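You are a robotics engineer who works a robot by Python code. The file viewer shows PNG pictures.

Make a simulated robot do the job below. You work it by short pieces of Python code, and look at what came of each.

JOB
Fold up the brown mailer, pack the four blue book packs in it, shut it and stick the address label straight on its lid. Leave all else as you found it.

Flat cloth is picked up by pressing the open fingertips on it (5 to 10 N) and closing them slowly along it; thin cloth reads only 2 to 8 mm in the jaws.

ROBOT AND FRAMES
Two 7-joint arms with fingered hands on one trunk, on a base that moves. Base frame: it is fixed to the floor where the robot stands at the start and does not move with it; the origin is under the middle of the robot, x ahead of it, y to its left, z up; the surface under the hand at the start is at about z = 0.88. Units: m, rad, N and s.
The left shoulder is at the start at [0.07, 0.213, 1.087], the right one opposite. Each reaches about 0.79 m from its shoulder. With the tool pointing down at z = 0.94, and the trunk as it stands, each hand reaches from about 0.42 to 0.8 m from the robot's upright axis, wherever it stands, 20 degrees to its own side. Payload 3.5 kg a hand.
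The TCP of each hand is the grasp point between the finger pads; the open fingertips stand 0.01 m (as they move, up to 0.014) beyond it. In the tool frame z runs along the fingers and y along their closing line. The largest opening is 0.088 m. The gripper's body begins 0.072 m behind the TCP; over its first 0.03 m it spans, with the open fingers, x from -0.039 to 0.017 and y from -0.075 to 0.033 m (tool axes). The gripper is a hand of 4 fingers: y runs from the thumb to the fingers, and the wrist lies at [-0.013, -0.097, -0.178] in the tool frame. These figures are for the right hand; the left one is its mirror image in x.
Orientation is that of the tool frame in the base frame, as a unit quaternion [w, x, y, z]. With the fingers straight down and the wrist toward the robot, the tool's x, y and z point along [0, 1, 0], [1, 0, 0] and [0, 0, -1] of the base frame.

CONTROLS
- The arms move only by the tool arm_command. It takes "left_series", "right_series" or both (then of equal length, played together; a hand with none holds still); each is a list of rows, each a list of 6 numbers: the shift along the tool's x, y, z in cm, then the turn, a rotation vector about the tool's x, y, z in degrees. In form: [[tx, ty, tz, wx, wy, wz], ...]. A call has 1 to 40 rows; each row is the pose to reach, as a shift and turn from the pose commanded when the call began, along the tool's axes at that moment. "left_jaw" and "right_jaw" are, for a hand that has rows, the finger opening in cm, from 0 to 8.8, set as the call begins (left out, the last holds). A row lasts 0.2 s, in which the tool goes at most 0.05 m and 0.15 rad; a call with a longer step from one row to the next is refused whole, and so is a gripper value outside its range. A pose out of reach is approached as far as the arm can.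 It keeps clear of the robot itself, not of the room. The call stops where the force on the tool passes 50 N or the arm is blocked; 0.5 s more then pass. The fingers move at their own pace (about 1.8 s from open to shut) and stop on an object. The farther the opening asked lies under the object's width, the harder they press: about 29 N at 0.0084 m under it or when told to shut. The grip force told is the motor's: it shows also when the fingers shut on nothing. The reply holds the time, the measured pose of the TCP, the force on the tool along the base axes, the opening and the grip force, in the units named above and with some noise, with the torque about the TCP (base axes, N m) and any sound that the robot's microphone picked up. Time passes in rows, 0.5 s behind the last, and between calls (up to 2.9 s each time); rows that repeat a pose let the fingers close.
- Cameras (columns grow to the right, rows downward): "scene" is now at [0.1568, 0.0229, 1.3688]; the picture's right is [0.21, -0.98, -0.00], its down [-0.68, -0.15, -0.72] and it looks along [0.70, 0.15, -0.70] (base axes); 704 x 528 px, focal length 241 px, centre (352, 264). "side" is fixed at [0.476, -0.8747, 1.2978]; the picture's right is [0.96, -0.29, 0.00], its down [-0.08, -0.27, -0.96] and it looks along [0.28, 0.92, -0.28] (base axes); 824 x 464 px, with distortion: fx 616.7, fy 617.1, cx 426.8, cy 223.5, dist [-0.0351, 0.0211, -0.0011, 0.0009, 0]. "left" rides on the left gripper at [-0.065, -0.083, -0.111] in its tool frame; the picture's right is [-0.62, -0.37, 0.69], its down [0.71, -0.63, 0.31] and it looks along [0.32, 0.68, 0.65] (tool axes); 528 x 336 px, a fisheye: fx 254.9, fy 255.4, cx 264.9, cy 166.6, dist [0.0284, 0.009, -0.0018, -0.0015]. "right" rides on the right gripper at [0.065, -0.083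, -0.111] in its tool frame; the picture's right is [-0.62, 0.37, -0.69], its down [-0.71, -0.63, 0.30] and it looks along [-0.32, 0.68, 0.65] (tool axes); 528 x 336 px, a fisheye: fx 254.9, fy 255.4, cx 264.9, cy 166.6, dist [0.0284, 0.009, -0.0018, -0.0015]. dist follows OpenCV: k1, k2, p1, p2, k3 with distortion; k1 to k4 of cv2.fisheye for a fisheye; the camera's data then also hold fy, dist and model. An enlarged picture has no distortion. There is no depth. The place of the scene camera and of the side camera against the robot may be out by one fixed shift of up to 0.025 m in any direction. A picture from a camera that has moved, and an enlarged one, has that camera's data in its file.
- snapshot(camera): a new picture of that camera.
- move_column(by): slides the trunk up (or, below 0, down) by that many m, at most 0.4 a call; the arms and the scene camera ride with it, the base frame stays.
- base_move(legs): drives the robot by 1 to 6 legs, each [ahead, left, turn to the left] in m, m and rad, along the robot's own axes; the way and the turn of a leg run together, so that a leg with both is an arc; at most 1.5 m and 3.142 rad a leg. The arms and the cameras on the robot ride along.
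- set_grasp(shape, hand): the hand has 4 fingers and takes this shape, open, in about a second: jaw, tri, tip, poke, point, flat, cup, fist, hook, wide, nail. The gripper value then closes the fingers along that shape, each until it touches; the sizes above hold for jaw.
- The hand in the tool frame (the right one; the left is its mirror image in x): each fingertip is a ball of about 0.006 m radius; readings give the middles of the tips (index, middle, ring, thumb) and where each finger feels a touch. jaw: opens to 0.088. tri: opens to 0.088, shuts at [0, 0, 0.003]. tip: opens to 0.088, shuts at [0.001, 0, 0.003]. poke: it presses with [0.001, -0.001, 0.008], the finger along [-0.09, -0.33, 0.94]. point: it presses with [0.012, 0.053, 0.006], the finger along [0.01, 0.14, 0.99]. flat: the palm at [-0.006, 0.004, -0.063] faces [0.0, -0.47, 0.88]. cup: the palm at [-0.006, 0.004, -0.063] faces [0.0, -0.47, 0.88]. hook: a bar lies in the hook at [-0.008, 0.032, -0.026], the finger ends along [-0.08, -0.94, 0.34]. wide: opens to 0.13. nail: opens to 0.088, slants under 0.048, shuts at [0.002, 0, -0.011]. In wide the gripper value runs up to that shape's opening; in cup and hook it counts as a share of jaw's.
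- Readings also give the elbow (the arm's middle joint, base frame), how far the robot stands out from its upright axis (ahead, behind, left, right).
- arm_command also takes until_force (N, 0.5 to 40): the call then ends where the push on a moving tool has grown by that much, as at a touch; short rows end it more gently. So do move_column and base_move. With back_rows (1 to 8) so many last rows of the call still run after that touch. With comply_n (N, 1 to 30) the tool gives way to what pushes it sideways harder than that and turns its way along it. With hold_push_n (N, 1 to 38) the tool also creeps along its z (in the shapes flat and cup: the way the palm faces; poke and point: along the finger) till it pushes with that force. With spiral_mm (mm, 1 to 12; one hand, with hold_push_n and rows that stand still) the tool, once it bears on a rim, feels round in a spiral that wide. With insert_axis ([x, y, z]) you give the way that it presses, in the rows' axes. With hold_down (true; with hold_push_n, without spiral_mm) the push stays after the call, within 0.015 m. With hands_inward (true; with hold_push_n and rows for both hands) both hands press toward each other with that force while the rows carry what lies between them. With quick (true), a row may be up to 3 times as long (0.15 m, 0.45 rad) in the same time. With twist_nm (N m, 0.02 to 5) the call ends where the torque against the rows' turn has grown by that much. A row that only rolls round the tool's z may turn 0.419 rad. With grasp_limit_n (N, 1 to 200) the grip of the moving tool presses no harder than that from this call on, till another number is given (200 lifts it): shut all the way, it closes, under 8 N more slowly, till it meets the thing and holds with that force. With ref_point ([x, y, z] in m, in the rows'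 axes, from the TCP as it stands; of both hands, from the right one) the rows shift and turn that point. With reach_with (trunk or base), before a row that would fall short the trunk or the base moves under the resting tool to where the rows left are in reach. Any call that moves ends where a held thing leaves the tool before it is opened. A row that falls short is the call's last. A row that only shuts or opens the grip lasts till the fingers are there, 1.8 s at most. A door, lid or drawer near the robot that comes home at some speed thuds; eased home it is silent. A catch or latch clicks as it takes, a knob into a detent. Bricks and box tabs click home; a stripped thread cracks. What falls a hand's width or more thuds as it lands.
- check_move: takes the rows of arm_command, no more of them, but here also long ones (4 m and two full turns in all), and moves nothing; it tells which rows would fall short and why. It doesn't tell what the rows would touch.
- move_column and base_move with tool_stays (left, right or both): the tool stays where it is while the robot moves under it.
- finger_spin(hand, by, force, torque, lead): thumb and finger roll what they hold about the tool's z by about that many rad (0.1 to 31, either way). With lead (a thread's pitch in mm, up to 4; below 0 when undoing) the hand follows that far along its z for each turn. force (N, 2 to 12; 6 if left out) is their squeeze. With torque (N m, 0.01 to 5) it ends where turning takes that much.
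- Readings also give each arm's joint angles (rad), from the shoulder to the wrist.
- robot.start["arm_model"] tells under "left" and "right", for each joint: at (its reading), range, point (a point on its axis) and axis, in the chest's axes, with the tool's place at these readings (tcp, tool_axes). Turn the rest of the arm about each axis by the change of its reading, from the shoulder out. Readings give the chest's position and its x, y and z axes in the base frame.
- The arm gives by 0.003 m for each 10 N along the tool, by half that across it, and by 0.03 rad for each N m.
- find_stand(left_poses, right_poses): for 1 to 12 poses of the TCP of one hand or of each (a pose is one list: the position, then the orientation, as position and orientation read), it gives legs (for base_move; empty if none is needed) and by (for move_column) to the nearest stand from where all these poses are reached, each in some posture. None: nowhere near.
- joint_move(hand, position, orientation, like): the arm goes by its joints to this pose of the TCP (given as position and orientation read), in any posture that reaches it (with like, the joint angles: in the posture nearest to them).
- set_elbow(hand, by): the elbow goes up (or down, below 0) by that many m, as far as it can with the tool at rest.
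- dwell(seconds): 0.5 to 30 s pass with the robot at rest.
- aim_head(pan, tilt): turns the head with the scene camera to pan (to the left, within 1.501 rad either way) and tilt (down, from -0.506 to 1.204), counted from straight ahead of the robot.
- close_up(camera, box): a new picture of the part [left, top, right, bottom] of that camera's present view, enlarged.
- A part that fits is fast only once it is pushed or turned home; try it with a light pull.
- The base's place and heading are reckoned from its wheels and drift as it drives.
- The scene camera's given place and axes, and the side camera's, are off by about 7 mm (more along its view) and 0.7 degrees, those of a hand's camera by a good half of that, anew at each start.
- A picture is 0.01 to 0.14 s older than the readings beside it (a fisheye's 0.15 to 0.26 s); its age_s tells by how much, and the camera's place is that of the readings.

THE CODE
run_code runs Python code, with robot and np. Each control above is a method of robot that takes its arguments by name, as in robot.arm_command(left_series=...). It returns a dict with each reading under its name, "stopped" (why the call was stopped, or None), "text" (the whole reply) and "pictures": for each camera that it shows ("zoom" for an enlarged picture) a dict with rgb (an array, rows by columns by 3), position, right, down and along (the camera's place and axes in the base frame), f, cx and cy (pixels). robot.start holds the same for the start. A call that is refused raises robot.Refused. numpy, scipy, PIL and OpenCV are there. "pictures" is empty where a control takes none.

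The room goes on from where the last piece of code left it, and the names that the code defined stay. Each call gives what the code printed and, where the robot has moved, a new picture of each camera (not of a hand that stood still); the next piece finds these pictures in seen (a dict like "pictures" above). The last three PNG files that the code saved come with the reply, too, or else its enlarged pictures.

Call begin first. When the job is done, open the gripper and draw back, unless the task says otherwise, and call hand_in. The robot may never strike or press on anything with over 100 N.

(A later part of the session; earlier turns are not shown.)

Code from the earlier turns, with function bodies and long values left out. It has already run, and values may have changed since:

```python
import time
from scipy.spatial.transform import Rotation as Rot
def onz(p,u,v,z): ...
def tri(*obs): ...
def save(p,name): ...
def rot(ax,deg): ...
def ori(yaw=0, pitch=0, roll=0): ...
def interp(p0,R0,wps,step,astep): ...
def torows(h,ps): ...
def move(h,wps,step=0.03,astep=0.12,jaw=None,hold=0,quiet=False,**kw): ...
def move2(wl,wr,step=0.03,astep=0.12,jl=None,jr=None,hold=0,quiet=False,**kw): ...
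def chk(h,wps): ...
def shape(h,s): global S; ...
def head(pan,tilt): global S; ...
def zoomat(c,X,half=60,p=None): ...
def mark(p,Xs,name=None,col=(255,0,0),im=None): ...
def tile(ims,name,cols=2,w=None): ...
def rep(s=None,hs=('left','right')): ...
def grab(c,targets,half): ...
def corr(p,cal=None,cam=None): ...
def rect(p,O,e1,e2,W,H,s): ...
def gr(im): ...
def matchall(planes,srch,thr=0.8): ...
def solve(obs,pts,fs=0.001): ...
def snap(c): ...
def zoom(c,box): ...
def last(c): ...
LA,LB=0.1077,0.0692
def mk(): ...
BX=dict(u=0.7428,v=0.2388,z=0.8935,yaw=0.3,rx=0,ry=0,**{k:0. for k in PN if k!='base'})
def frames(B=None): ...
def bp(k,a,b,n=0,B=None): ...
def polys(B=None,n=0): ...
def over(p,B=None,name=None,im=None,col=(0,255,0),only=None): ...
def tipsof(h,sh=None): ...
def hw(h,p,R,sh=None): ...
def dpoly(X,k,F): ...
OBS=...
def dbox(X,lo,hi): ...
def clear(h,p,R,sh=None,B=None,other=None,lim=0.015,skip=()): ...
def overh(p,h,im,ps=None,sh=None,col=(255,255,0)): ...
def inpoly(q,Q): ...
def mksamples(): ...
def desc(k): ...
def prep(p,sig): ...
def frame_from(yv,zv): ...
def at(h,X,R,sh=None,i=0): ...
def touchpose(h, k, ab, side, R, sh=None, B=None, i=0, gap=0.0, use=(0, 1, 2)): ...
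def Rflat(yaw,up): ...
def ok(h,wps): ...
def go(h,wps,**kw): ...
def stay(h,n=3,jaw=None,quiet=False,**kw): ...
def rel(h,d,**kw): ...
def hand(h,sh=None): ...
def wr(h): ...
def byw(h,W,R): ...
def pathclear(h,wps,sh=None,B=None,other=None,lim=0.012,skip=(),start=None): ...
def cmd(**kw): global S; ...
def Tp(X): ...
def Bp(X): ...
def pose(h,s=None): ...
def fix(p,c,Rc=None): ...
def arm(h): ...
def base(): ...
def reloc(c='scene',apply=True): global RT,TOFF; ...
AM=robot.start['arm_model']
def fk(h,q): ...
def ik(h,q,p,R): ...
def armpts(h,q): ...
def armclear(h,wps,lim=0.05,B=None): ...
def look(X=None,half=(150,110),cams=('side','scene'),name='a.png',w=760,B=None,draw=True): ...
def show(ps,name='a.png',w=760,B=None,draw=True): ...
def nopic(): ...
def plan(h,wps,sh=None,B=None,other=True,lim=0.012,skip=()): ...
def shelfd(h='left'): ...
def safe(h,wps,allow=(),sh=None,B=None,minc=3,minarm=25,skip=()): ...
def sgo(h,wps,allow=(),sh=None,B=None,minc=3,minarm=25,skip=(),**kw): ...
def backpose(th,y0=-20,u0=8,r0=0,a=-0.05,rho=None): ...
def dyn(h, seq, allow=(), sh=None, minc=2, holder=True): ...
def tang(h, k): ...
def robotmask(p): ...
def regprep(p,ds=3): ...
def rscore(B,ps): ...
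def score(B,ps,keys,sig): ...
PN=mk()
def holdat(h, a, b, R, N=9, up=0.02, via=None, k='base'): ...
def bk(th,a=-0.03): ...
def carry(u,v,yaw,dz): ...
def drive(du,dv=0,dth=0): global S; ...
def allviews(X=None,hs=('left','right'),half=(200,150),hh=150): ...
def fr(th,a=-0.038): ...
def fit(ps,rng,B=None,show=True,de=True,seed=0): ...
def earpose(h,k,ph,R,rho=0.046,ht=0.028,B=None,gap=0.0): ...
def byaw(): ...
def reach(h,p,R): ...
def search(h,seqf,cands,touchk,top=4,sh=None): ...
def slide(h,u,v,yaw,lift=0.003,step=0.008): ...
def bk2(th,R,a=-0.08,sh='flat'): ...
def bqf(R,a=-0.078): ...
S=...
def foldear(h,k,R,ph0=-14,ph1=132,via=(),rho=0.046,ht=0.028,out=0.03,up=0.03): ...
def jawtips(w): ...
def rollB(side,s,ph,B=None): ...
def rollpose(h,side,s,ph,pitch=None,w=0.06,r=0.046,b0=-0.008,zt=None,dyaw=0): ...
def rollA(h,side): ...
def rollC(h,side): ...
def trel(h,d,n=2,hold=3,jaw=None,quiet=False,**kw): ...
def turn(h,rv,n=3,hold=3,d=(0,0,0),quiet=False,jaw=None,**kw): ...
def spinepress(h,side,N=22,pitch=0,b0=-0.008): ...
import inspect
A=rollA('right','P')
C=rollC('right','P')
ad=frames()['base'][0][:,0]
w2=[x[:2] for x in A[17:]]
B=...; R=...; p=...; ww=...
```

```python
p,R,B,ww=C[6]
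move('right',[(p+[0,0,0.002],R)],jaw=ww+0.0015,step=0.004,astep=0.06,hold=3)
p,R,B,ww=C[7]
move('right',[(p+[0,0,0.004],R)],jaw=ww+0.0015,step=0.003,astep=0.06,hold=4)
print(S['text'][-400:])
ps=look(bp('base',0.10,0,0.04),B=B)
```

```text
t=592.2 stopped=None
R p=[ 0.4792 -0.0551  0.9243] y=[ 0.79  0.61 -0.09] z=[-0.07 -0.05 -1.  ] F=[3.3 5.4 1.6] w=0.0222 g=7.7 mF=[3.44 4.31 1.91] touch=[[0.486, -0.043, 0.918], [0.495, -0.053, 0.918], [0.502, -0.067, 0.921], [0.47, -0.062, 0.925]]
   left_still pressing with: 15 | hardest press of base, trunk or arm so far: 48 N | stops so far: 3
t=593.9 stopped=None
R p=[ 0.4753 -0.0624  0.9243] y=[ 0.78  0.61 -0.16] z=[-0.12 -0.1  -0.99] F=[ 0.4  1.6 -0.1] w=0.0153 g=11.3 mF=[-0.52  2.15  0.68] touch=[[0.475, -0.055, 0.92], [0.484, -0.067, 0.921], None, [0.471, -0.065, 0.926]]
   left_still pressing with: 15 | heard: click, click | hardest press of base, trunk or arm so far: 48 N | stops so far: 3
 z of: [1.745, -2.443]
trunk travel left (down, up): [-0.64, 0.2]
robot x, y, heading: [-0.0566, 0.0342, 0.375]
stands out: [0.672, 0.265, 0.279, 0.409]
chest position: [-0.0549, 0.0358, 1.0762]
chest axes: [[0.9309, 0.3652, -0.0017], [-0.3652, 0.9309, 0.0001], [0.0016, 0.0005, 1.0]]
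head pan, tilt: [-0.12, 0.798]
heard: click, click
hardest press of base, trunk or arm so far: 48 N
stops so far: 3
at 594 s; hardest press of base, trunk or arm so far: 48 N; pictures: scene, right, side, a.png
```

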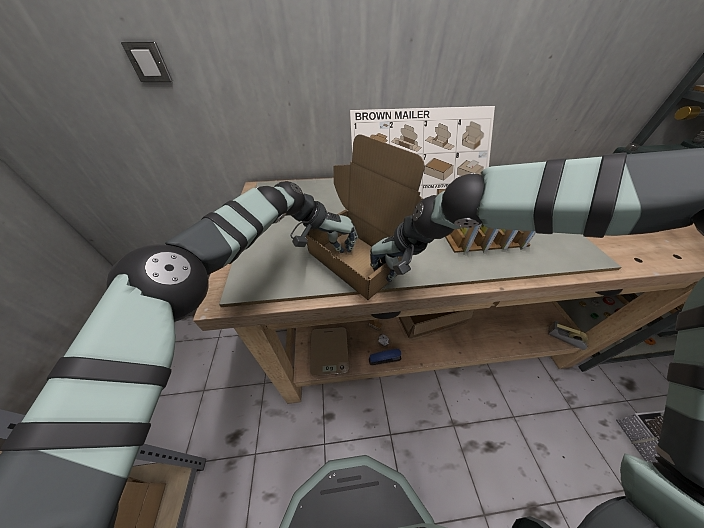

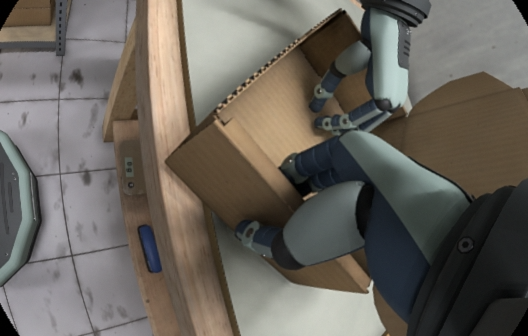

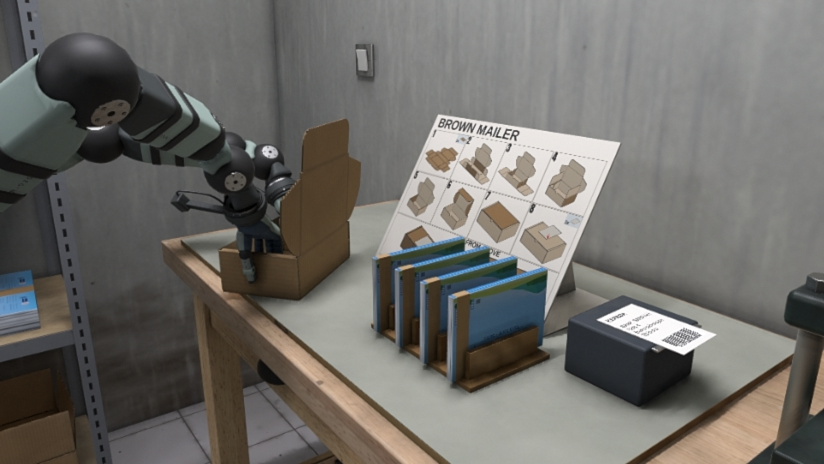

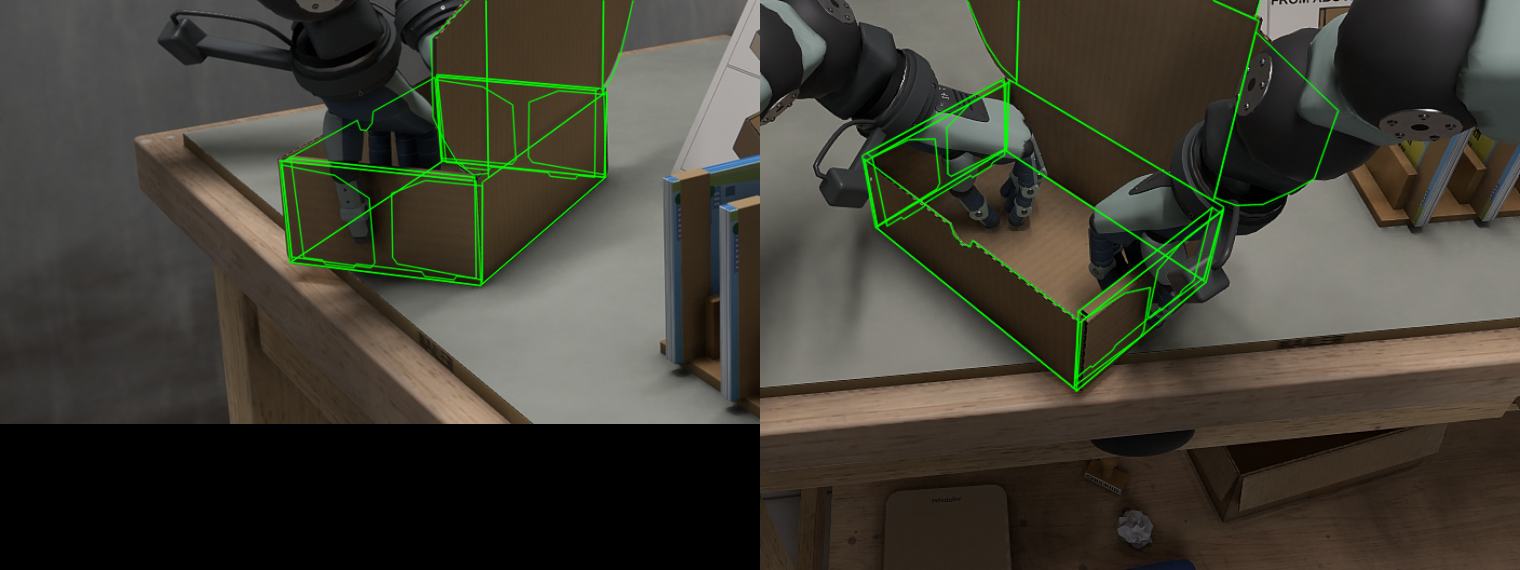

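```python
BX.update(sP=90,pP=88,iP=92)
stay('right',5,jaw=0.04)
p,R=pose('right')
R1=ori(byaw()+90,0)
sgo('right',[(p+[0,0,0.03],R),(p+[0,0,0.075],R1)],step=0.015,allow=('sP','iP','pP','eFP','eBP'),quiet=True)
spinepress('right','P',N=20)
p,R=pose('right')
sgo('right',[(p+ad*0.05+[0,0,0.05],ori(byaw()+90,10))],quiet=True)
ps=look(bp('base',0.06,0,0.04))
```

```text
t=595.8 stopped=None
R p=[ 0.4752 -0.0625  0.924 ] y=[ 0.78  0.61 -0.16] z=[-0.12 -0.1  -0.99] F=[-0.3  0.1 -0.2] w=0.0379 g=0.0 mF=[0.1  0.27 0.02]
   left_still pressing with: 15 | hardest press of base, trunk or arm so far: 48 N | stops so far: 3
 plan right {'iP': (11, 'tip1', 0)} {}
 plan right {'pP': (3, 'tip3', 1), 'sP': (4, 'tip3', 1), 'iP': (5, 'tip1', 1)} {}
t=602.5 stopped=None
R p=[ 0.4783 -0.0572  0.9731] y=[0.79 0.62 0.01] z=[ 0.02  0.   -1.  ] F=[ 1.  -1.1 19. ] w=0.0001 g=29.0 mF=[ 1.24 -1.22 16.16] touch=[None, [0.48, -0.063, 0.97], None, None]
   left_still pressing with: 15 | hardest press of base, trunk or arm so far: 48 N | stops so far: 3
[[ 0.4739 -0.0541  0.9712]
 [ 0.4841 -0.0641  0.9722]
 [ 0.4945 -0.073   0.9738]
 [ 0.481  -0.0566  0.973 ]]
t=603.8 stopped=None
R p=[ 0.4769 -0.0578  0.9902] y=[ 0.79  0.62 -0.  ] z=[-0.  0. -1.] F=[ 1.3 -0.2 -0.4] w=0.0001 g=28.9
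   left_still pressing with: 15 | hardest press of base, trunk or arm so far: 48 N | stops so far: 3
at 605 s; hardest press of base, trunk or arm so far: 48 N; pictures: scene, right, side, a.png
```

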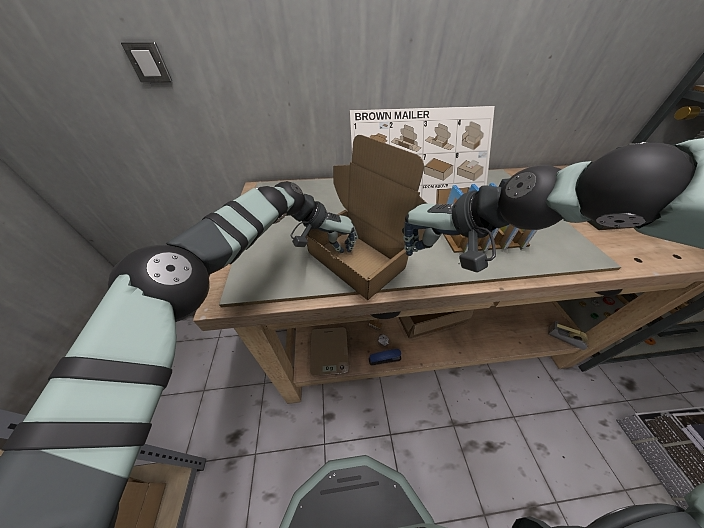

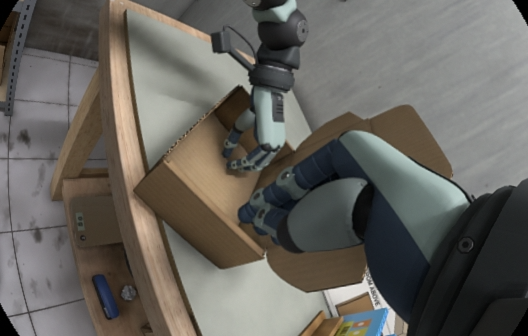

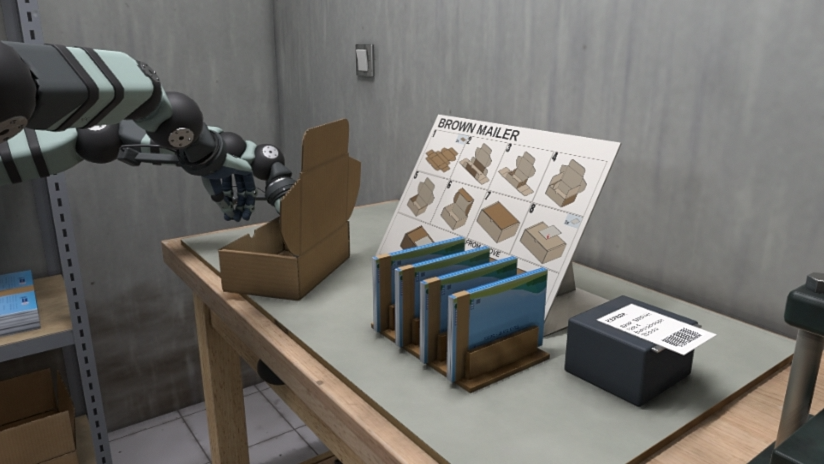

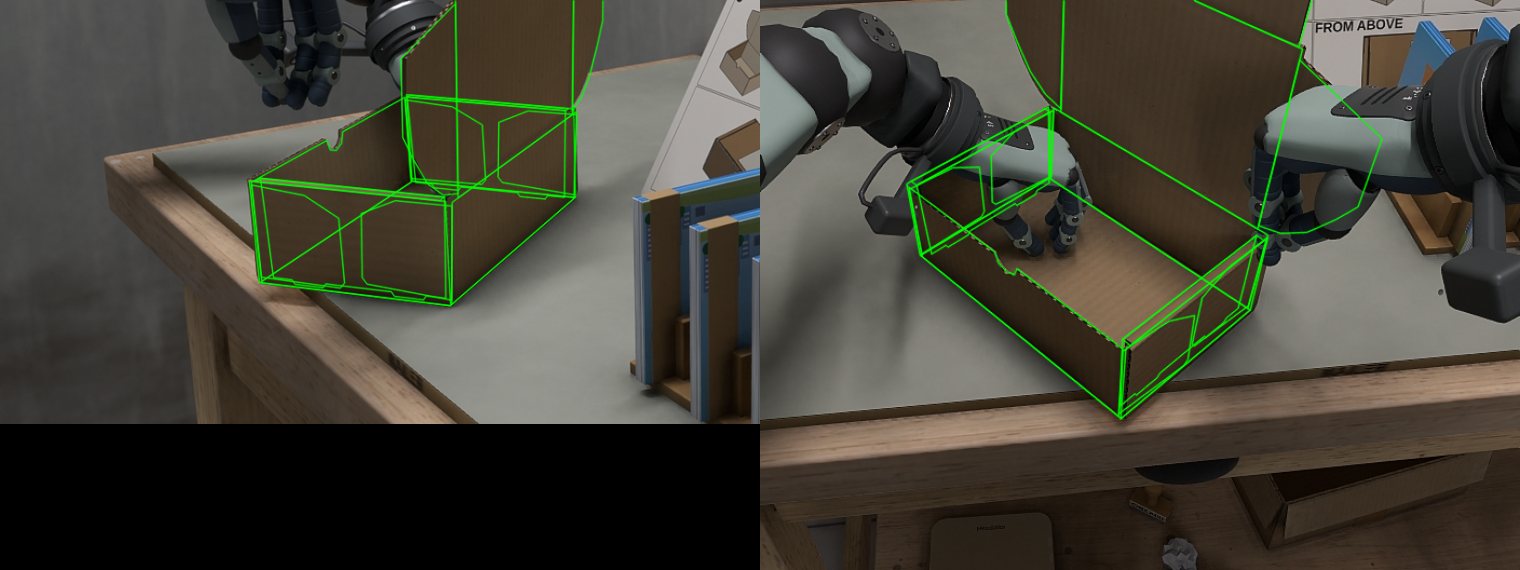

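```python
trel('left',[0,0,0.012],n=3,hold=2)
sgo('right',[((0.36,-0.30,1.0),ori(30,20))],quiet=True)
head(-0.3,0.6)
p=snap('scene')
a=zoomat('scene',[0.80,-0.255,1.04],half=85)
save(a,'a.png')
b=zoomat('scene',[0.63,-0.41,0.95],half=60); save(b,'b.png')
c=zoomat('side',[0.63,-0.41,0.95],half=110); save(c,'c.png')
print(OBS)
```

```text
t=606.3 stopped=None
L p=[0.5951 0.0201 0.9103] y=[ 0.13 -0.98  0.14] z=[ 0.02 -0.14 -0.99] F=[ 0.3 -0.4  0.4] w=0.0060 g=0.0 mF=[-0.12  0.5   0.07]
   hardest press of base, trunk or arm so far: 48 N | stops so far: 3
{'mat': ([0.455, -0.72, 0.87], [1.018, 0.3165, 0.892]), 'table': ([0.42, -1.4, 0.82], [1.055, 0.369, 0.88]), 'rack': ([0.55, -0.53, 0.89], [0.72, -0.29, 1.01]), 'card': ([0.75, -0.47, 0.89], [0.92, -0.04, 1.0]), 'card2': ([0.8, -0.47, 1.0], [0.91, -0.04, 1.165]), 'shelf': ([-0.7, 0.665, 0], [0.32, 1.1, 1.7]), 'wall': ([1.1, -2, 0], [1.3, 2, 2])}
at 610 s; hardest press of base, trunk or arm so far: 48 N; pictures: scene, right, left, side, a.png, b.png, c.png
```

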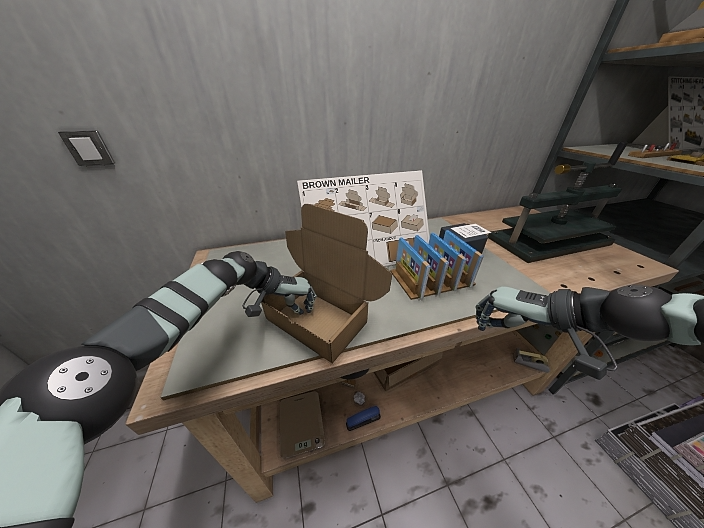

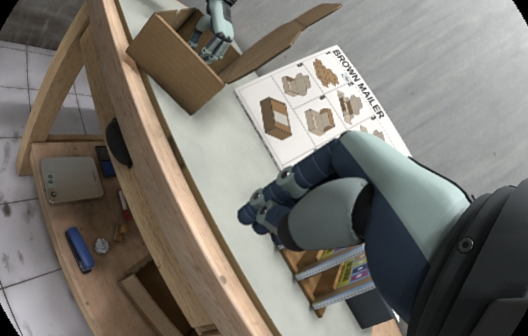

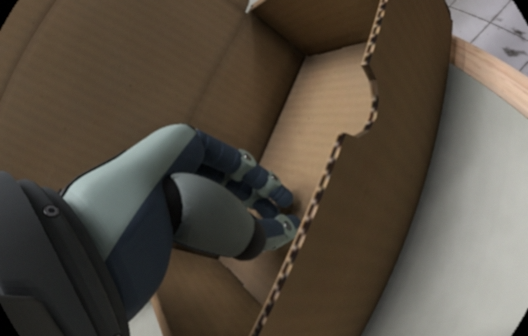

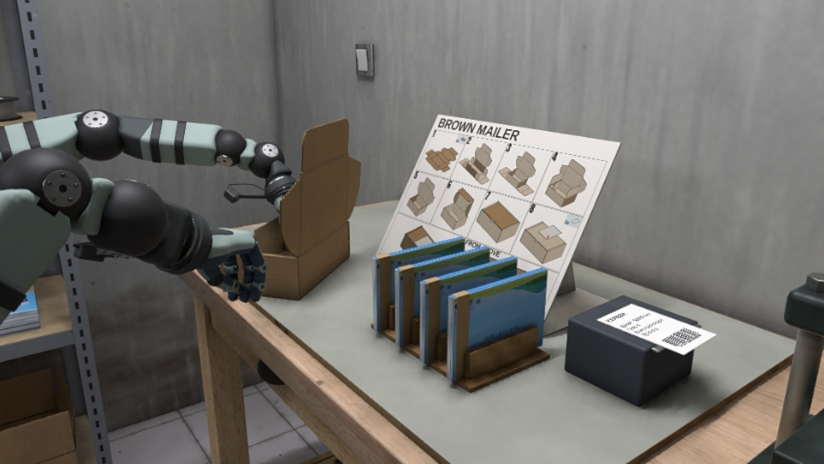

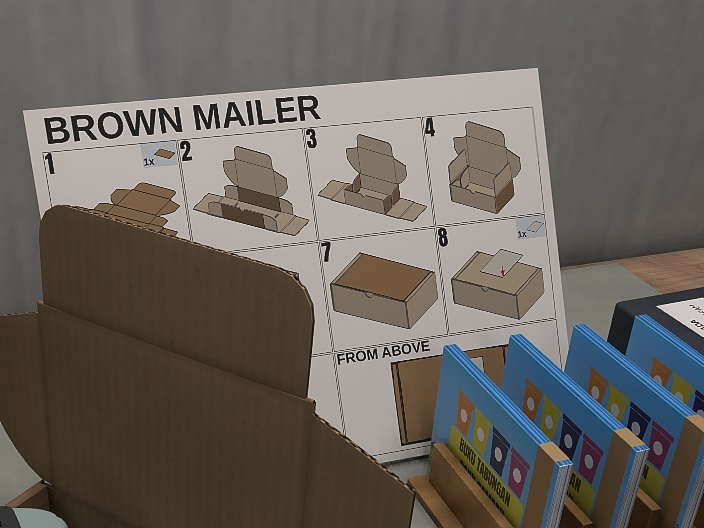

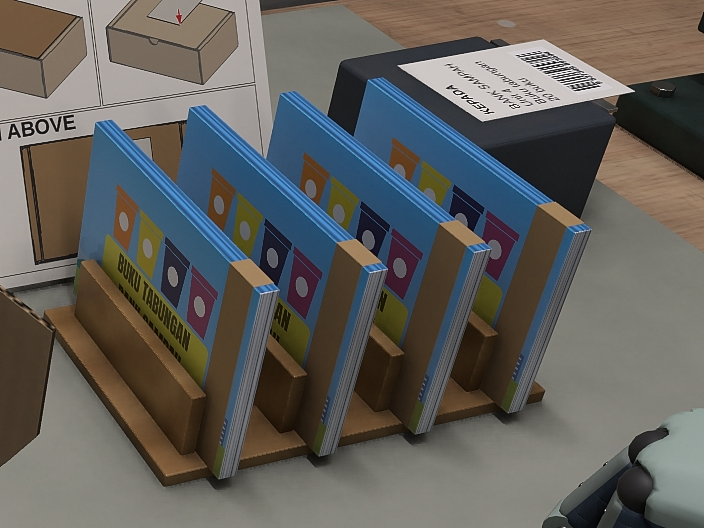

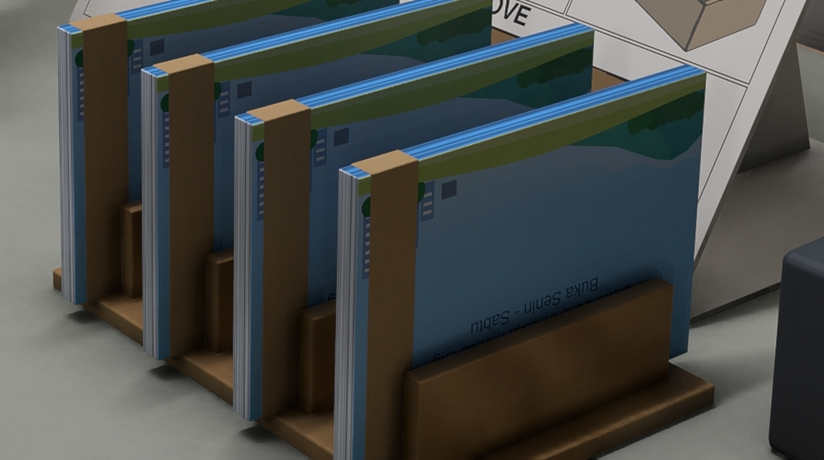

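```python
O={'1nl':((259,294),(57,26)),'1nr':((279,290),(72,34)),'2nl':((367,273),(141,69)),'2nr':((387,268),(157,76)),'3nl':((473,253),(234,115)),'3nr':((492,248),(251,123)),'4nl':((574,233),(339,168)),'4nr':((593,228),(357,177)),
'3fl':((280,94),(577,23)),'3fr':((295,91),(593,29)),'4fl':((368,80),(688,65)),'4fr':((383,78),(705,71)),'1bl':((217,479),(62,298)),'1br':((234,475),(76,305)),'3bl':((413,434),(233,410)),'3br':((430,430),(250,421))}
for k,(x,y) in O.items(): print(k,tri((b,*x),(c,*y)))
for k,x in {'1fl':(96,123),'1fr':(111,120),'2fl':(189,107),'2fr':(204,105),'3fl':(280,94),'4fl':(368,80)}.items(): print(k,onz(b,*x,1.003).round(4))
d=zoomat('side',[0.82,-0.255,1.03],half=150); save(d,'a.png')
```

```text
1nl (array([ 0.5531, -0.2942,  1.0105]), [0.00024842564873531073, 0.00024842564873522915])
1nr (array([ 0.5533, -0.3042,  1.0103]), [0.00015999039525518795, 0.00015999039525525167])
2nl (array([ 0.5536, -0.3486,  1.0102]), [0.00012920139870399084, 0.00012920139870419765])
2nr (array([ 0.5536, -0.3587,  1.0108]), [2.0271939950798446e-05, 2.027193995097372e-05])
3nl (array([ 0.5534, -0.4036,  1.0106]), [0.0003278581729983066, 0.00032785817299795943])
3nr (array([ 0.5533, -0.4134,  1.0112]), [8.187758906347613e-05, 8.18775890635459e-05])
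4nl (array([ 0.5538, -0.4587,  1.0106]), [0.0002014972773398978, 0.00020149727733999616])
4nr (array([ 0.5533, -0.4685,  1.0114]), [0.0001502666643801124, 0.00015026666438010781])
3fl (array([ 0.7132, -0.4039,  1.0099]), [0.0002227295579787779, 0.00022272955797883028])
3fr (array([ 0.7128, -0.4128,  1.0104]), [2.305655917749904e-05, 2.3056559177698683e-05])
4fl (array([ 0.7136, -0.4591,  1.01  ]), [0.00015624442743429758, 0.00015624442743457416])
4fr (array([ 0.7127, -0.4679,  1.0105]), [0.00026320061348549656, 0.00026320061348562417])
1bl (array([ 0.5534, -0.2946,  0.9004]), [0.00044781336679549266, 0.00044781336679535416])
1br (array([ 0.5537, -0.3038,  0.9008]), [0.00011598161899432705, 0.0001159816189943278])
3bl (array([ 0.5539, -0.4038,  0.9011]), [0.00023627966706299218, 0.0002362796670628356])
3br (array([ 0.5539, -0.4136,  0.9013]), [0.00022699611647420344, 0.00022699611647439703])
1fl [ 0.723  -0.3006  1.003 ]
1fr [ 0.7237 -0.3097  1.003 ]
2fl [ 0.7248 -0.3567  1.003 ]
2fr [ 0.7245 -0.3656  1.003 ]
3fl [ 0.724  -0.4121  1.003 ]
4fl [ 0.7246 -0.4685  1.003 ]
at 610 s; hardest press of base, trunk or arm so far: 48 N; pictures: a.png
```

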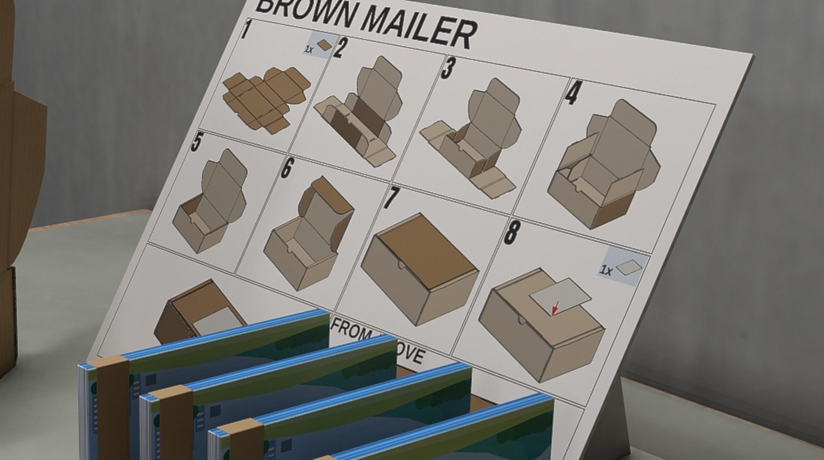

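```python
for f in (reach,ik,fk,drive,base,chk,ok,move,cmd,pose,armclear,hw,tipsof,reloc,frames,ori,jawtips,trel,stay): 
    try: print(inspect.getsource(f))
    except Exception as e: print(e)
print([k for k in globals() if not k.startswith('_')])
nopic()
```

```text
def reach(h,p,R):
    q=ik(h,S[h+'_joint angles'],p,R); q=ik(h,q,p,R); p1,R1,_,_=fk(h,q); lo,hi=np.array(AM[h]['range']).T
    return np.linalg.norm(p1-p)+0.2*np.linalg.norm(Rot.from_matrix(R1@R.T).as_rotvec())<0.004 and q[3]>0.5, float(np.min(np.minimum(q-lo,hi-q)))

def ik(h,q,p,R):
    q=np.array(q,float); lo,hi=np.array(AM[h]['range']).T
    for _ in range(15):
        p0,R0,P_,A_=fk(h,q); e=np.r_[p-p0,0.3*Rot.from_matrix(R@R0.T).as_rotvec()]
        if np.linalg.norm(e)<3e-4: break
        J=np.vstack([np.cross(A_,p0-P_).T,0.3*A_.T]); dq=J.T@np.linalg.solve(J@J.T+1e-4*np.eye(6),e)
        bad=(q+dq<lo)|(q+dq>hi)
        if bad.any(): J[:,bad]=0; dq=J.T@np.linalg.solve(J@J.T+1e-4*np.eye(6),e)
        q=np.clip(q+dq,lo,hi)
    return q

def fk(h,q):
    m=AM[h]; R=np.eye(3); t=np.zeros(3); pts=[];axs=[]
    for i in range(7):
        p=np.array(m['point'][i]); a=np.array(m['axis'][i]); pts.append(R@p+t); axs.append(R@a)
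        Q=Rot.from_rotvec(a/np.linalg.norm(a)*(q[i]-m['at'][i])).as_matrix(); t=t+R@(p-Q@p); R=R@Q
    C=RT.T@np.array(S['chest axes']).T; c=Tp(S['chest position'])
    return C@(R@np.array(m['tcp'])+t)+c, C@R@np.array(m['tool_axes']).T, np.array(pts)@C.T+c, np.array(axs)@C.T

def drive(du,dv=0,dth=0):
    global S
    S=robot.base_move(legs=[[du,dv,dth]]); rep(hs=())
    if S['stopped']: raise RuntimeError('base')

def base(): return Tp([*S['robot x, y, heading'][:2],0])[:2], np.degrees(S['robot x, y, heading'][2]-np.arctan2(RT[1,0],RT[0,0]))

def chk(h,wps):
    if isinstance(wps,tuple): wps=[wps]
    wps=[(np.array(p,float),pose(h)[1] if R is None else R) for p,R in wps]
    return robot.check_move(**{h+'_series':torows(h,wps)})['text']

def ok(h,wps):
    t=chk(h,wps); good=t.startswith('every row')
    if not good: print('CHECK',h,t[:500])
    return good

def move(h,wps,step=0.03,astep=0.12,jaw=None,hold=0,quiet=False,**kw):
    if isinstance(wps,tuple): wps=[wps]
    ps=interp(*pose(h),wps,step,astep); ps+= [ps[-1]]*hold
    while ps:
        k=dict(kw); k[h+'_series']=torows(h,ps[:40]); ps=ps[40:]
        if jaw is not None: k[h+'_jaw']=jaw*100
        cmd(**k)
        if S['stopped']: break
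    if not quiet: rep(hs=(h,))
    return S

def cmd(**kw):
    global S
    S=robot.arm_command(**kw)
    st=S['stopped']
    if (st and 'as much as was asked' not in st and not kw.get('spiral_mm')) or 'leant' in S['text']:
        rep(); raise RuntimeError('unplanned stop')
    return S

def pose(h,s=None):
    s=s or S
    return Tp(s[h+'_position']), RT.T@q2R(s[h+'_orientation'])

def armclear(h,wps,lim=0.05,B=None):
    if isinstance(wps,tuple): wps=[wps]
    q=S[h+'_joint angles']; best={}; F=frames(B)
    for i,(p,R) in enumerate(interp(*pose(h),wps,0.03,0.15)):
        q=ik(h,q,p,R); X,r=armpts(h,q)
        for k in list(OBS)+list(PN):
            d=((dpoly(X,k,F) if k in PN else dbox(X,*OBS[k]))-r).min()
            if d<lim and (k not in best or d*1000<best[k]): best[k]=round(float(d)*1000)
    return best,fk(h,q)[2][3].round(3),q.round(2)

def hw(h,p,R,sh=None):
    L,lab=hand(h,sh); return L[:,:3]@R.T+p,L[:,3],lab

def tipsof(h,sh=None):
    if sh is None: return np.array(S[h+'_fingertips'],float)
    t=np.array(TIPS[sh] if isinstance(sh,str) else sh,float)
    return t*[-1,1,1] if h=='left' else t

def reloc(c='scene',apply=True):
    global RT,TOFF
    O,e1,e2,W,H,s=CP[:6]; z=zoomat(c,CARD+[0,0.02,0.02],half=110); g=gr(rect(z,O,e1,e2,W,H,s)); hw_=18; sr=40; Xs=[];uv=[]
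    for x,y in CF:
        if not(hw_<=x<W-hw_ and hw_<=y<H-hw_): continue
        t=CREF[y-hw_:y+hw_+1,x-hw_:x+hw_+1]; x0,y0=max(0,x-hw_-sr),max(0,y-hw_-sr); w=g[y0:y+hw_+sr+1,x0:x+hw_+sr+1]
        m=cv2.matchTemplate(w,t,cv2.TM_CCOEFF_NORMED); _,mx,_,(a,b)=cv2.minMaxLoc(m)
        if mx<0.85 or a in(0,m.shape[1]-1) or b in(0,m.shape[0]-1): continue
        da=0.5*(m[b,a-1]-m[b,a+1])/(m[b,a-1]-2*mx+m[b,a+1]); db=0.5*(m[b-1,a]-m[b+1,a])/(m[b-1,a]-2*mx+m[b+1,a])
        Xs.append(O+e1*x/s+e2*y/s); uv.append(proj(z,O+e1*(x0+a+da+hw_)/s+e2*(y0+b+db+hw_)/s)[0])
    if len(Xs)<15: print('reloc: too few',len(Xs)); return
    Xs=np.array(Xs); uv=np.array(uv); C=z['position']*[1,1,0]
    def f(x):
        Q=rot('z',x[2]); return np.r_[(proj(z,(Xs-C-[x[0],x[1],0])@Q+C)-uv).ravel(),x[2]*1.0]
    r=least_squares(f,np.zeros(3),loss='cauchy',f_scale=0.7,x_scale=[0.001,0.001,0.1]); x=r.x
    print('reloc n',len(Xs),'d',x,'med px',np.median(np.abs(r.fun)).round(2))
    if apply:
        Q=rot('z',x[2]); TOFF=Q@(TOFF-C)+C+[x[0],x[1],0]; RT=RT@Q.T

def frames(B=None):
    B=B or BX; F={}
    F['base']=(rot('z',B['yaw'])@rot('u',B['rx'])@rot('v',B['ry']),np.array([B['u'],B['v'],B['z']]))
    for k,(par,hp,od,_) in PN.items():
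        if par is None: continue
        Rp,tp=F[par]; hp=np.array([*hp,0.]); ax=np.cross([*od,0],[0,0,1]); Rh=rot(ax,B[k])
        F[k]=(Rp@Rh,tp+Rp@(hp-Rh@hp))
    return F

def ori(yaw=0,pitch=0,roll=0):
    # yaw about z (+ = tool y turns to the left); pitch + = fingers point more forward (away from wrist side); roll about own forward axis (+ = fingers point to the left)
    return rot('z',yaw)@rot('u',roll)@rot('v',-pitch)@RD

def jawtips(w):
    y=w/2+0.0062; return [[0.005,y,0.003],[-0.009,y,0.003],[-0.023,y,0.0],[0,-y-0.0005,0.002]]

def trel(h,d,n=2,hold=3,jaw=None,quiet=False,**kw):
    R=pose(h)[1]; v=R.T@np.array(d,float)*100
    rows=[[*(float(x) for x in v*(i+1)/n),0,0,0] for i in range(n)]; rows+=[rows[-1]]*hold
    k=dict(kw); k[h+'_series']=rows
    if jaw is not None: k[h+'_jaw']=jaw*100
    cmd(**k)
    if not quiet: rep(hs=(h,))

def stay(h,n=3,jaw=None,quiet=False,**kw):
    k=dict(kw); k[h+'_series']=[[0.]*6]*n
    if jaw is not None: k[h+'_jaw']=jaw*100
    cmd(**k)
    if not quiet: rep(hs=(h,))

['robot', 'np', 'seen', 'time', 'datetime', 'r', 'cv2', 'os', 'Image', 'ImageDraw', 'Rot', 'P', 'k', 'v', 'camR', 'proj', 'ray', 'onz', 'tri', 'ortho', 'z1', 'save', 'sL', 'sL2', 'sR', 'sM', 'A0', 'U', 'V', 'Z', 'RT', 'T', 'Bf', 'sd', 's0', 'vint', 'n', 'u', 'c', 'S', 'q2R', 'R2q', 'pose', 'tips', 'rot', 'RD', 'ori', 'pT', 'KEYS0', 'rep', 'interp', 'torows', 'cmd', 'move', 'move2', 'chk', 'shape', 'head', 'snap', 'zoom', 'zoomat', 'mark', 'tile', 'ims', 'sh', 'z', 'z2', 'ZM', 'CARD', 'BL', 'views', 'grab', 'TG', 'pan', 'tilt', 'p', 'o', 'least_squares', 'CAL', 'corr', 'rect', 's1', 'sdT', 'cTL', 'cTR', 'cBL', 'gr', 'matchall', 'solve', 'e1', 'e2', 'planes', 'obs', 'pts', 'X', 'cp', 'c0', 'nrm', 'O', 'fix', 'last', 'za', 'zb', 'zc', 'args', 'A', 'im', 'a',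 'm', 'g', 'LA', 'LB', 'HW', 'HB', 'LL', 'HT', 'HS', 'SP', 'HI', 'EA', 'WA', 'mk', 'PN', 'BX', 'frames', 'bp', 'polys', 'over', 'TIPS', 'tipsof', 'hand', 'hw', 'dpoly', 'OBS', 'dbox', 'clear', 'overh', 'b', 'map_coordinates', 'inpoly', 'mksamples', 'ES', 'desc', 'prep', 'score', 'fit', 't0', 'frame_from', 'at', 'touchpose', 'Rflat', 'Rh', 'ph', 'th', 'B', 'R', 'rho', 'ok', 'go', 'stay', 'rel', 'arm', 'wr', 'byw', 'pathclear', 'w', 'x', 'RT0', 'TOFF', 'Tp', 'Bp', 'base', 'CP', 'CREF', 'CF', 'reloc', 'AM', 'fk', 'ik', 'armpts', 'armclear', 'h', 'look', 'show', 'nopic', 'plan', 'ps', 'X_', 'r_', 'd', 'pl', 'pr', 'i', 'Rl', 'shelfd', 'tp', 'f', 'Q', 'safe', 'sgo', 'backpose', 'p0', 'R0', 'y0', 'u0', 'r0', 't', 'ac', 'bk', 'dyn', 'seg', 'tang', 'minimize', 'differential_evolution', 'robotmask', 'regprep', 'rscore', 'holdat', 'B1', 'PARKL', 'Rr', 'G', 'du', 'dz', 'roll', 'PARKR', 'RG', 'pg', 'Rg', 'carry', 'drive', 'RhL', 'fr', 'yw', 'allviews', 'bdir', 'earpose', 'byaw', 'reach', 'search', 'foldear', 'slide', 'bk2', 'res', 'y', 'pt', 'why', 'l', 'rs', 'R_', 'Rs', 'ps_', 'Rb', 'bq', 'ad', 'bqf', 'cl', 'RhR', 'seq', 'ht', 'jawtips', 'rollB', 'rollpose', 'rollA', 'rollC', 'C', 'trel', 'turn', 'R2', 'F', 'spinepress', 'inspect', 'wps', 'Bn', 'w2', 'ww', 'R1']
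at 610 s; hardest press of base, trunk or arm so far: 48 N; pictures: n.png
```

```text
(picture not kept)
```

```python
print(np.array(AM['right']['range']).round(2)); print(np.array(S['right_joint angles']).round(2), base(), Tp(S['chest position']))
def virt(p,R,st):
    # st=(u,v,heading deg,dz): express target as if the robot stood there
    b0,h0=base(); Q=rot('z',h0-st[2]); return Q@(np.array(p,float)-[st[0],st[1],st[3]])+[*b0,0], Q@R
def ikc(h,q,p,R,n=25):
    lo,hi=np.array(AM[h]['range']).T; q=ik(h,q,p,R)
    for _ in range(n):
        p0,R0,P_,A_=fk(h,q); J=np.vstack([np.cross(A_,p0-P_).T,0.3*A_.T]); N=np.linalg.svd(J)[2][-1]
        g=np.exp(-(q-lo)*8)-np.exp(-(hi-q)*8); s=N@g
        if abs(s)<1e-3: break
        q=ik(h,np.clip(q+N*np.sign(s)*min(0.08,abs(s)*2),lo,hi),p,R)
    p1,R1,_,_=fk(h,q); e=np.linalg.norm(p1-p)+0.2*np.linalg.norm(Rot.from_matrix(R1@R.T).as_rotvec())
    return (float(np.min(np.minimum(q-lo,hi-q))) if e<0.003 else -e*10),q
PV=[-0.2992,-0.3537,-0.4085,-0.4636]; PU=0.6334
q0=S['right_joint angles']
t0=time.time()
for st in [(0.1,0,0,0),(0.15,-0.1,0,0),(0.15,-0.2,0,0),(0.15,-0.3,0,0),(0.15,-0.2,0,0.12),(0.15,-0.3,0,0.12),(0.15,-0.3,20,0.12),(0.15,-0.4,20,0.12),(0.15,-0.4,35,0.12)]:
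    out=[]
    for X,R in [((PU,PV[0],0.99),ori(90)),((PU,PV[3],0.99),ori(90)),((PU,PV[0],1.12),ori(90)),((PU,PV[3],1.12),ori(90)),((0.58,-0.05,0.93),ori(0)),((0.58,-0.05,0.93),ori(30)),((0.58,-0.05,0.98),ori(30,35))]:
        out.append(round(ikc('right',q0,*virt(X,R,st),n=12)[0],2))
    print(st,out)
print(time.time()-t0); nopic()
```

```text
[[-1.15  2.97]
 [-0.4   2.57]
 [-2.57  2.57]
 [ 0.03  2.51]
 [-1.47  1.47]
 [-2.01  2.01]
 [-3.    3.  ]]
[ 2.6   1.85  1.28  2.18  1.29 -0.26 -1.53] (array([-0.0381,  0.0538]), np.float64(0.6611199397284266)) [-0.0349  0.0545  1.0776]
(0.1, 0, 0, 0) [0.67, np.float64(-9.31), 0.31, np.float64(-13.25), 0.48, 0.46, np.float64(-6.62)]
(0.15, -0.1, 0, 0) [0.59, 0.5, 0.4, 0.28, np.float64(-3.99), np.float64(-6.5), np.float64(-13.45)]
(0.15, -0.2, 0, 0) [0.62, 0.55, 0.48, 0.35, 0.01, np.float64(-4.18), np.float64(-7.23)]
(0.15, -0.3, 0, 0) [0.57, 0.6, 0.52, 0.43, np.float64(-1.41), np.float64(-9.72), np.float64(-7.19)]
(0.15, -0.2, 0, 0.12) [0.75, 0.75, 0.6, 0.53, np.float64(-4.84), np.float64(-11.63), np.float64(-14.04)]
(0.15, -0.3, 0, 0.12) [np.float64(-0.88), 0.74, 0.56, 0.59, np.float64(-13.8), np.float64(-4.45), np.float64(-13.36)]
(0.15, -0.3, 20, 0.12) [0.52, 0.44, 0.56, 0.21, np.float64(-4.59), np.float64(-13.3), np.float64(-2.47)]
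(0.15, -0.4, 20, 0.12) [np.float64(-4.71), 0.5, 0.58, 0.49, np.float64(-5.32), np.float64(-4.34), np.float64(-3.6)]
(0.15, -0.4, 35, 0.12) [0.44, 0.31, 0.52, 0.0, np.float64(-4.36), 0.27, np.float64(-10.65)]
7.132326602935791
at 610 s; hardest press of base, trunk or arm so far: 48 N; pictures: n.png
```

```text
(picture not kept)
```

```python
def pathm(h,q,wps,st,step=0.05,astep=0.2):
    ms=[]; p0,R0=wps[0]; m,q=ikc(h,q,*virt(p0,R0,st),n=20); ms.append(m)
    for (pa,Ra),(pb,Rb_) in zip(wps[:-1],wps[1:]):
        mm=9
        for p,R in interp(np.array(pa,float),Ra,[(np.array(pb,float),Rb_)],step,astep):
            m,q=ikc(h,q,*virt(p,R,st),n=3); mm=min(mm,m)
        ms.append(mm)
    return np.round(ms,2),q
t0=time.time()
for st in [(0.13,-0.08,0,0),(0.13,-0.08,0,0.1),(0.13,-0.08,-10,0.05),(0.15,-0.05,0,0.05)]:
  for bu,bv,hy in [(0.62,0.05,0),(0.66,0.08,0),(0.62,0.05,20),(0.62,0.06,35)]:
    bd=rot('z',hy)@[1,0,0]; c=np.array([bu,bv,0])
    wps=[((PU,PV[3],0.99),ori(90)),((PU,PV[3],1.12),ori(90)),(c+[0,0,1.09],ori(hy)),(c+bd*0.01+[0,0,0.97],ori(hy,35)),(c+[0,0,0.92],ori(hy,0))]
    print(st,(bu,bv,hy),*pathm('right',q0,wps,st)[:1])
print(time.time()-t0); nopic()
```

```text
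(0.13, -0.08, 0, 0) (0.62, 0.05, 0) [ 0.53  0.18  0.02 -0.2   0.  ]
(0.13, -0.08, 0, 0) (0.66, 0.08, 0) [ 0.53  0.18 -1.95 -1.12 -0.3 ]
(0.13, -0.08, 0, 0) (0.62, 0.05, 20) [0.53 0.18 0.21 0.24 0.25]
(0.13, -0.08, 0, 0) (0.62, 0.06, 35) [0.53 0.18 0.28 0.39 0.33]
(0.13, -0.08, 0, 0.1) (0.62, 0.05, 0) [ 0.59  0.46  0.07 -0.38 -0.18]
(0.13, -0.08, 0, 0.1) (0.66, 0.08, 0) [ 0.59  0.46 -0.24  0.02  0.08]
(0.13, -0.08, 0, 0.1) (0.62, 0.05, 20) [0.59 0.46 0.25 0.26 0.26]
(0.13, -0.08, 0, 0.1) (0.62, 0.06, 35) [0.59 0.46 0.32 0.38 0.34]
(0.13, -0.08, -10, 0.05) (0.62, 0.05, 0) [ 0.55  0.23 -0.31 -0.25 -0.27]
(0.13, -0.08, -10, 0.05) (0.66, 0.08, 0) [  0.55   0.23 -13.51  -1.46  -2.99]
(0.13, -0.08, -10, 0.05) (0.62, 0.05, 20) [0.55 0.23 0.04 0.12 0.07]
(0.13, -0.08, -10, 0.05) (0.62, 0.06, 35) [0.55 0.23 0.09 0.2  0.13]
(0.15, -0.05, 0, 0.05) (0.62, 0.05, 0) [ 0.57  0.28  0.18 -0.35  0.  ]
(0.15, -0.05, 0, 0.05) (0.66, 0.08, 0) [ 0.57  0.28  0.04 -0.22  0.  ]
(0.15, -0.05, 0, 0.05) (0.62, 0.05, 20) [0.57 0.28 0.31 0.19 0.28]
(0.15, -0.05, 0, 0.05) (0.62, 0.06, 35) [0.57 0.28 0.31 0.44 0.42]
6.034369707107544
at 610 s; hardest press of base, trunk or arm so far: 48 N; pictures: n.png
```

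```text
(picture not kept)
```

```python
head(-0.1,0.75)
p,R=pose('left')
RG=ori(byaw()+0,0)
print(byaw(), PN['front'][3][:6] if isinstance(PN['front'][3],(list,np.ndarray)) else PN['front'])
pg=bp('base',-0.045,-LB,0.045)
print(pg)
sgo('left',[(p+[0,0,0.09],R)],quiet=True)
sgo('left',[(pg+[0,0,0.06],RG)],jaw=0.04,hold=3,quiet=True)
sgo('left',[(pg,RG)],step=0.015)
stay('left',7,jaw=0.0,grasp_limit_n=25)
ps=look(bp('base',0.0,0,0.04))
```

```text
-52.05687630827359 [(-0.1055, -0.0692), (-0.1055, -0.1392), (-0.011, -0.1392), (-0.008, -0.13119999999999998), (0, -0.12819999999999998), (0.008, -0.13119999999999998)]
[0.5563 0.0811 0.9385]
t=615.3 stopped=None
L p=[0.5548 0.0808 0.9371] y=[ 0.62 -0.79 -0.  ] z=[-0.  0. -1.] F=[ 0.   0.6 -0.2] w=0.0390 g=0.0
   hardest press of base, trunk or arm so far: 48 N | stops so far: 3
t=618.1 stopped=None
L p=[0.5547 0.0792 0.937 ] y=[ 0.61 -0.79  0.  ] z=[ 0.  0. -1.] F=[-0.2 -0.9  0.7] w=0.0000 g=25.6 mF=[ 0.1  -0.2   0.13] touch=[[0.55, 0.078, 0.933], [0.561, 0.085, 0.934], [0.571, 0.094, 0.937], [0.552, 0.082, 0.934]]
   hardest press of base, trunk or arm so far: 48 N | stops so far: 3
at 618 s; hardest press of base, trunk or arm so far: 48 N; pictures: scene, left, side, a.png
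```

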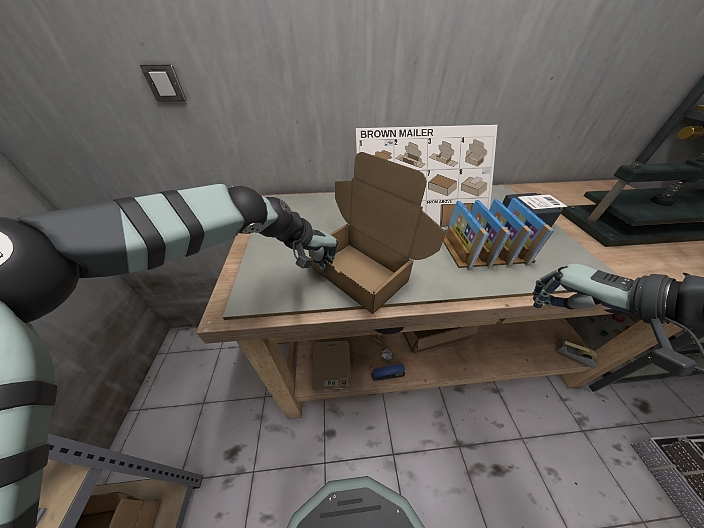

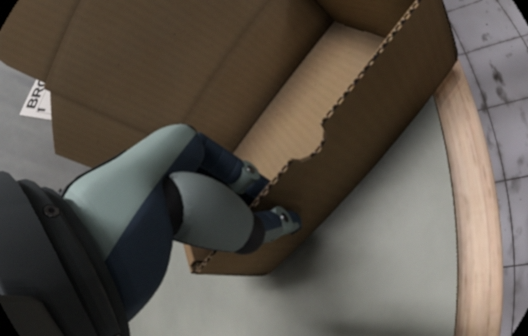

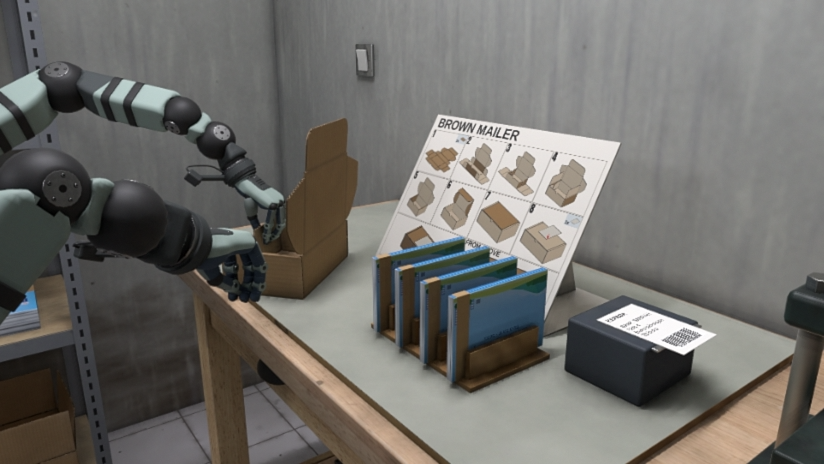

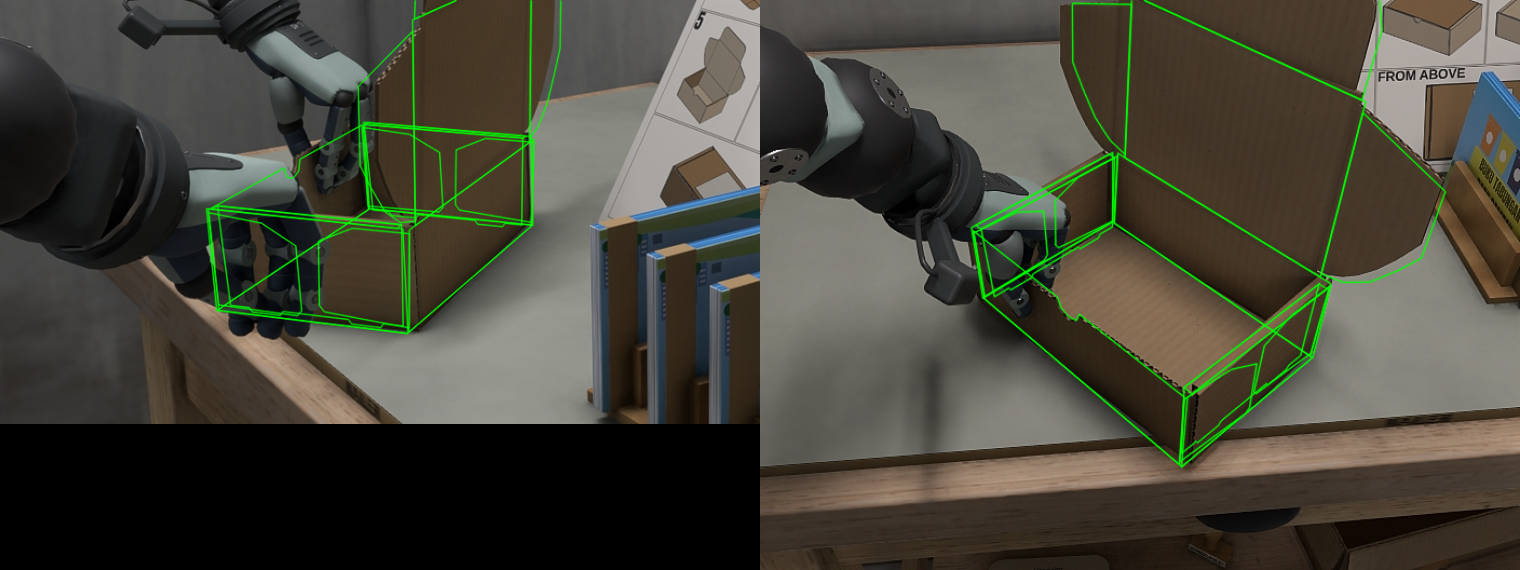

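```python
fit(ps,{'u':0.006,'v':0.006,'yaw':5})
print(shelfd(), arm('left'))
slide('left',0.61,0.05,-88,lift=0.002)
ps=look(bp('base',0.0,0,0.06),draw=False)
fit(ps,{'u':0.012,'v':0.012,'yaw':10}); show(ps); print(shelfd())
```

```text
{'u': 0.5639, 'v': -0.0006, 'yaw': -139.2} [838. 838.]
left elbow [0.286 0.334 1.213] q [2.107, 0.286, 0.942, 1.382, 0.51, -0.391, -1.107]
0.284 None
t=621.7 stopped=None
L p=[0.5425 0.0941 0.937 ] y=[ 1.   -0.02 -0.  ] z=[-0.   -0.01 -1.  ] F=[-0.5  1.6  3.1] w=0.0000 g=25.0 touch=[[0.541, 0.088, 0.933], [0.541, 0.103, 0.935], [0.541, 0.116, 0.938], [0.539, 0.094, 0.935]]
   hardest press of base, trunk or arm so far: 48 N | stops so far: 3
{'u': 0.6115, 'v': 0.0502, 'yaw': -88.5} [862. 861.]
0.327
at 622 s; hardest press of base, trunk or arm so far: 48 N; pictures: scene, left, side, a.png
```

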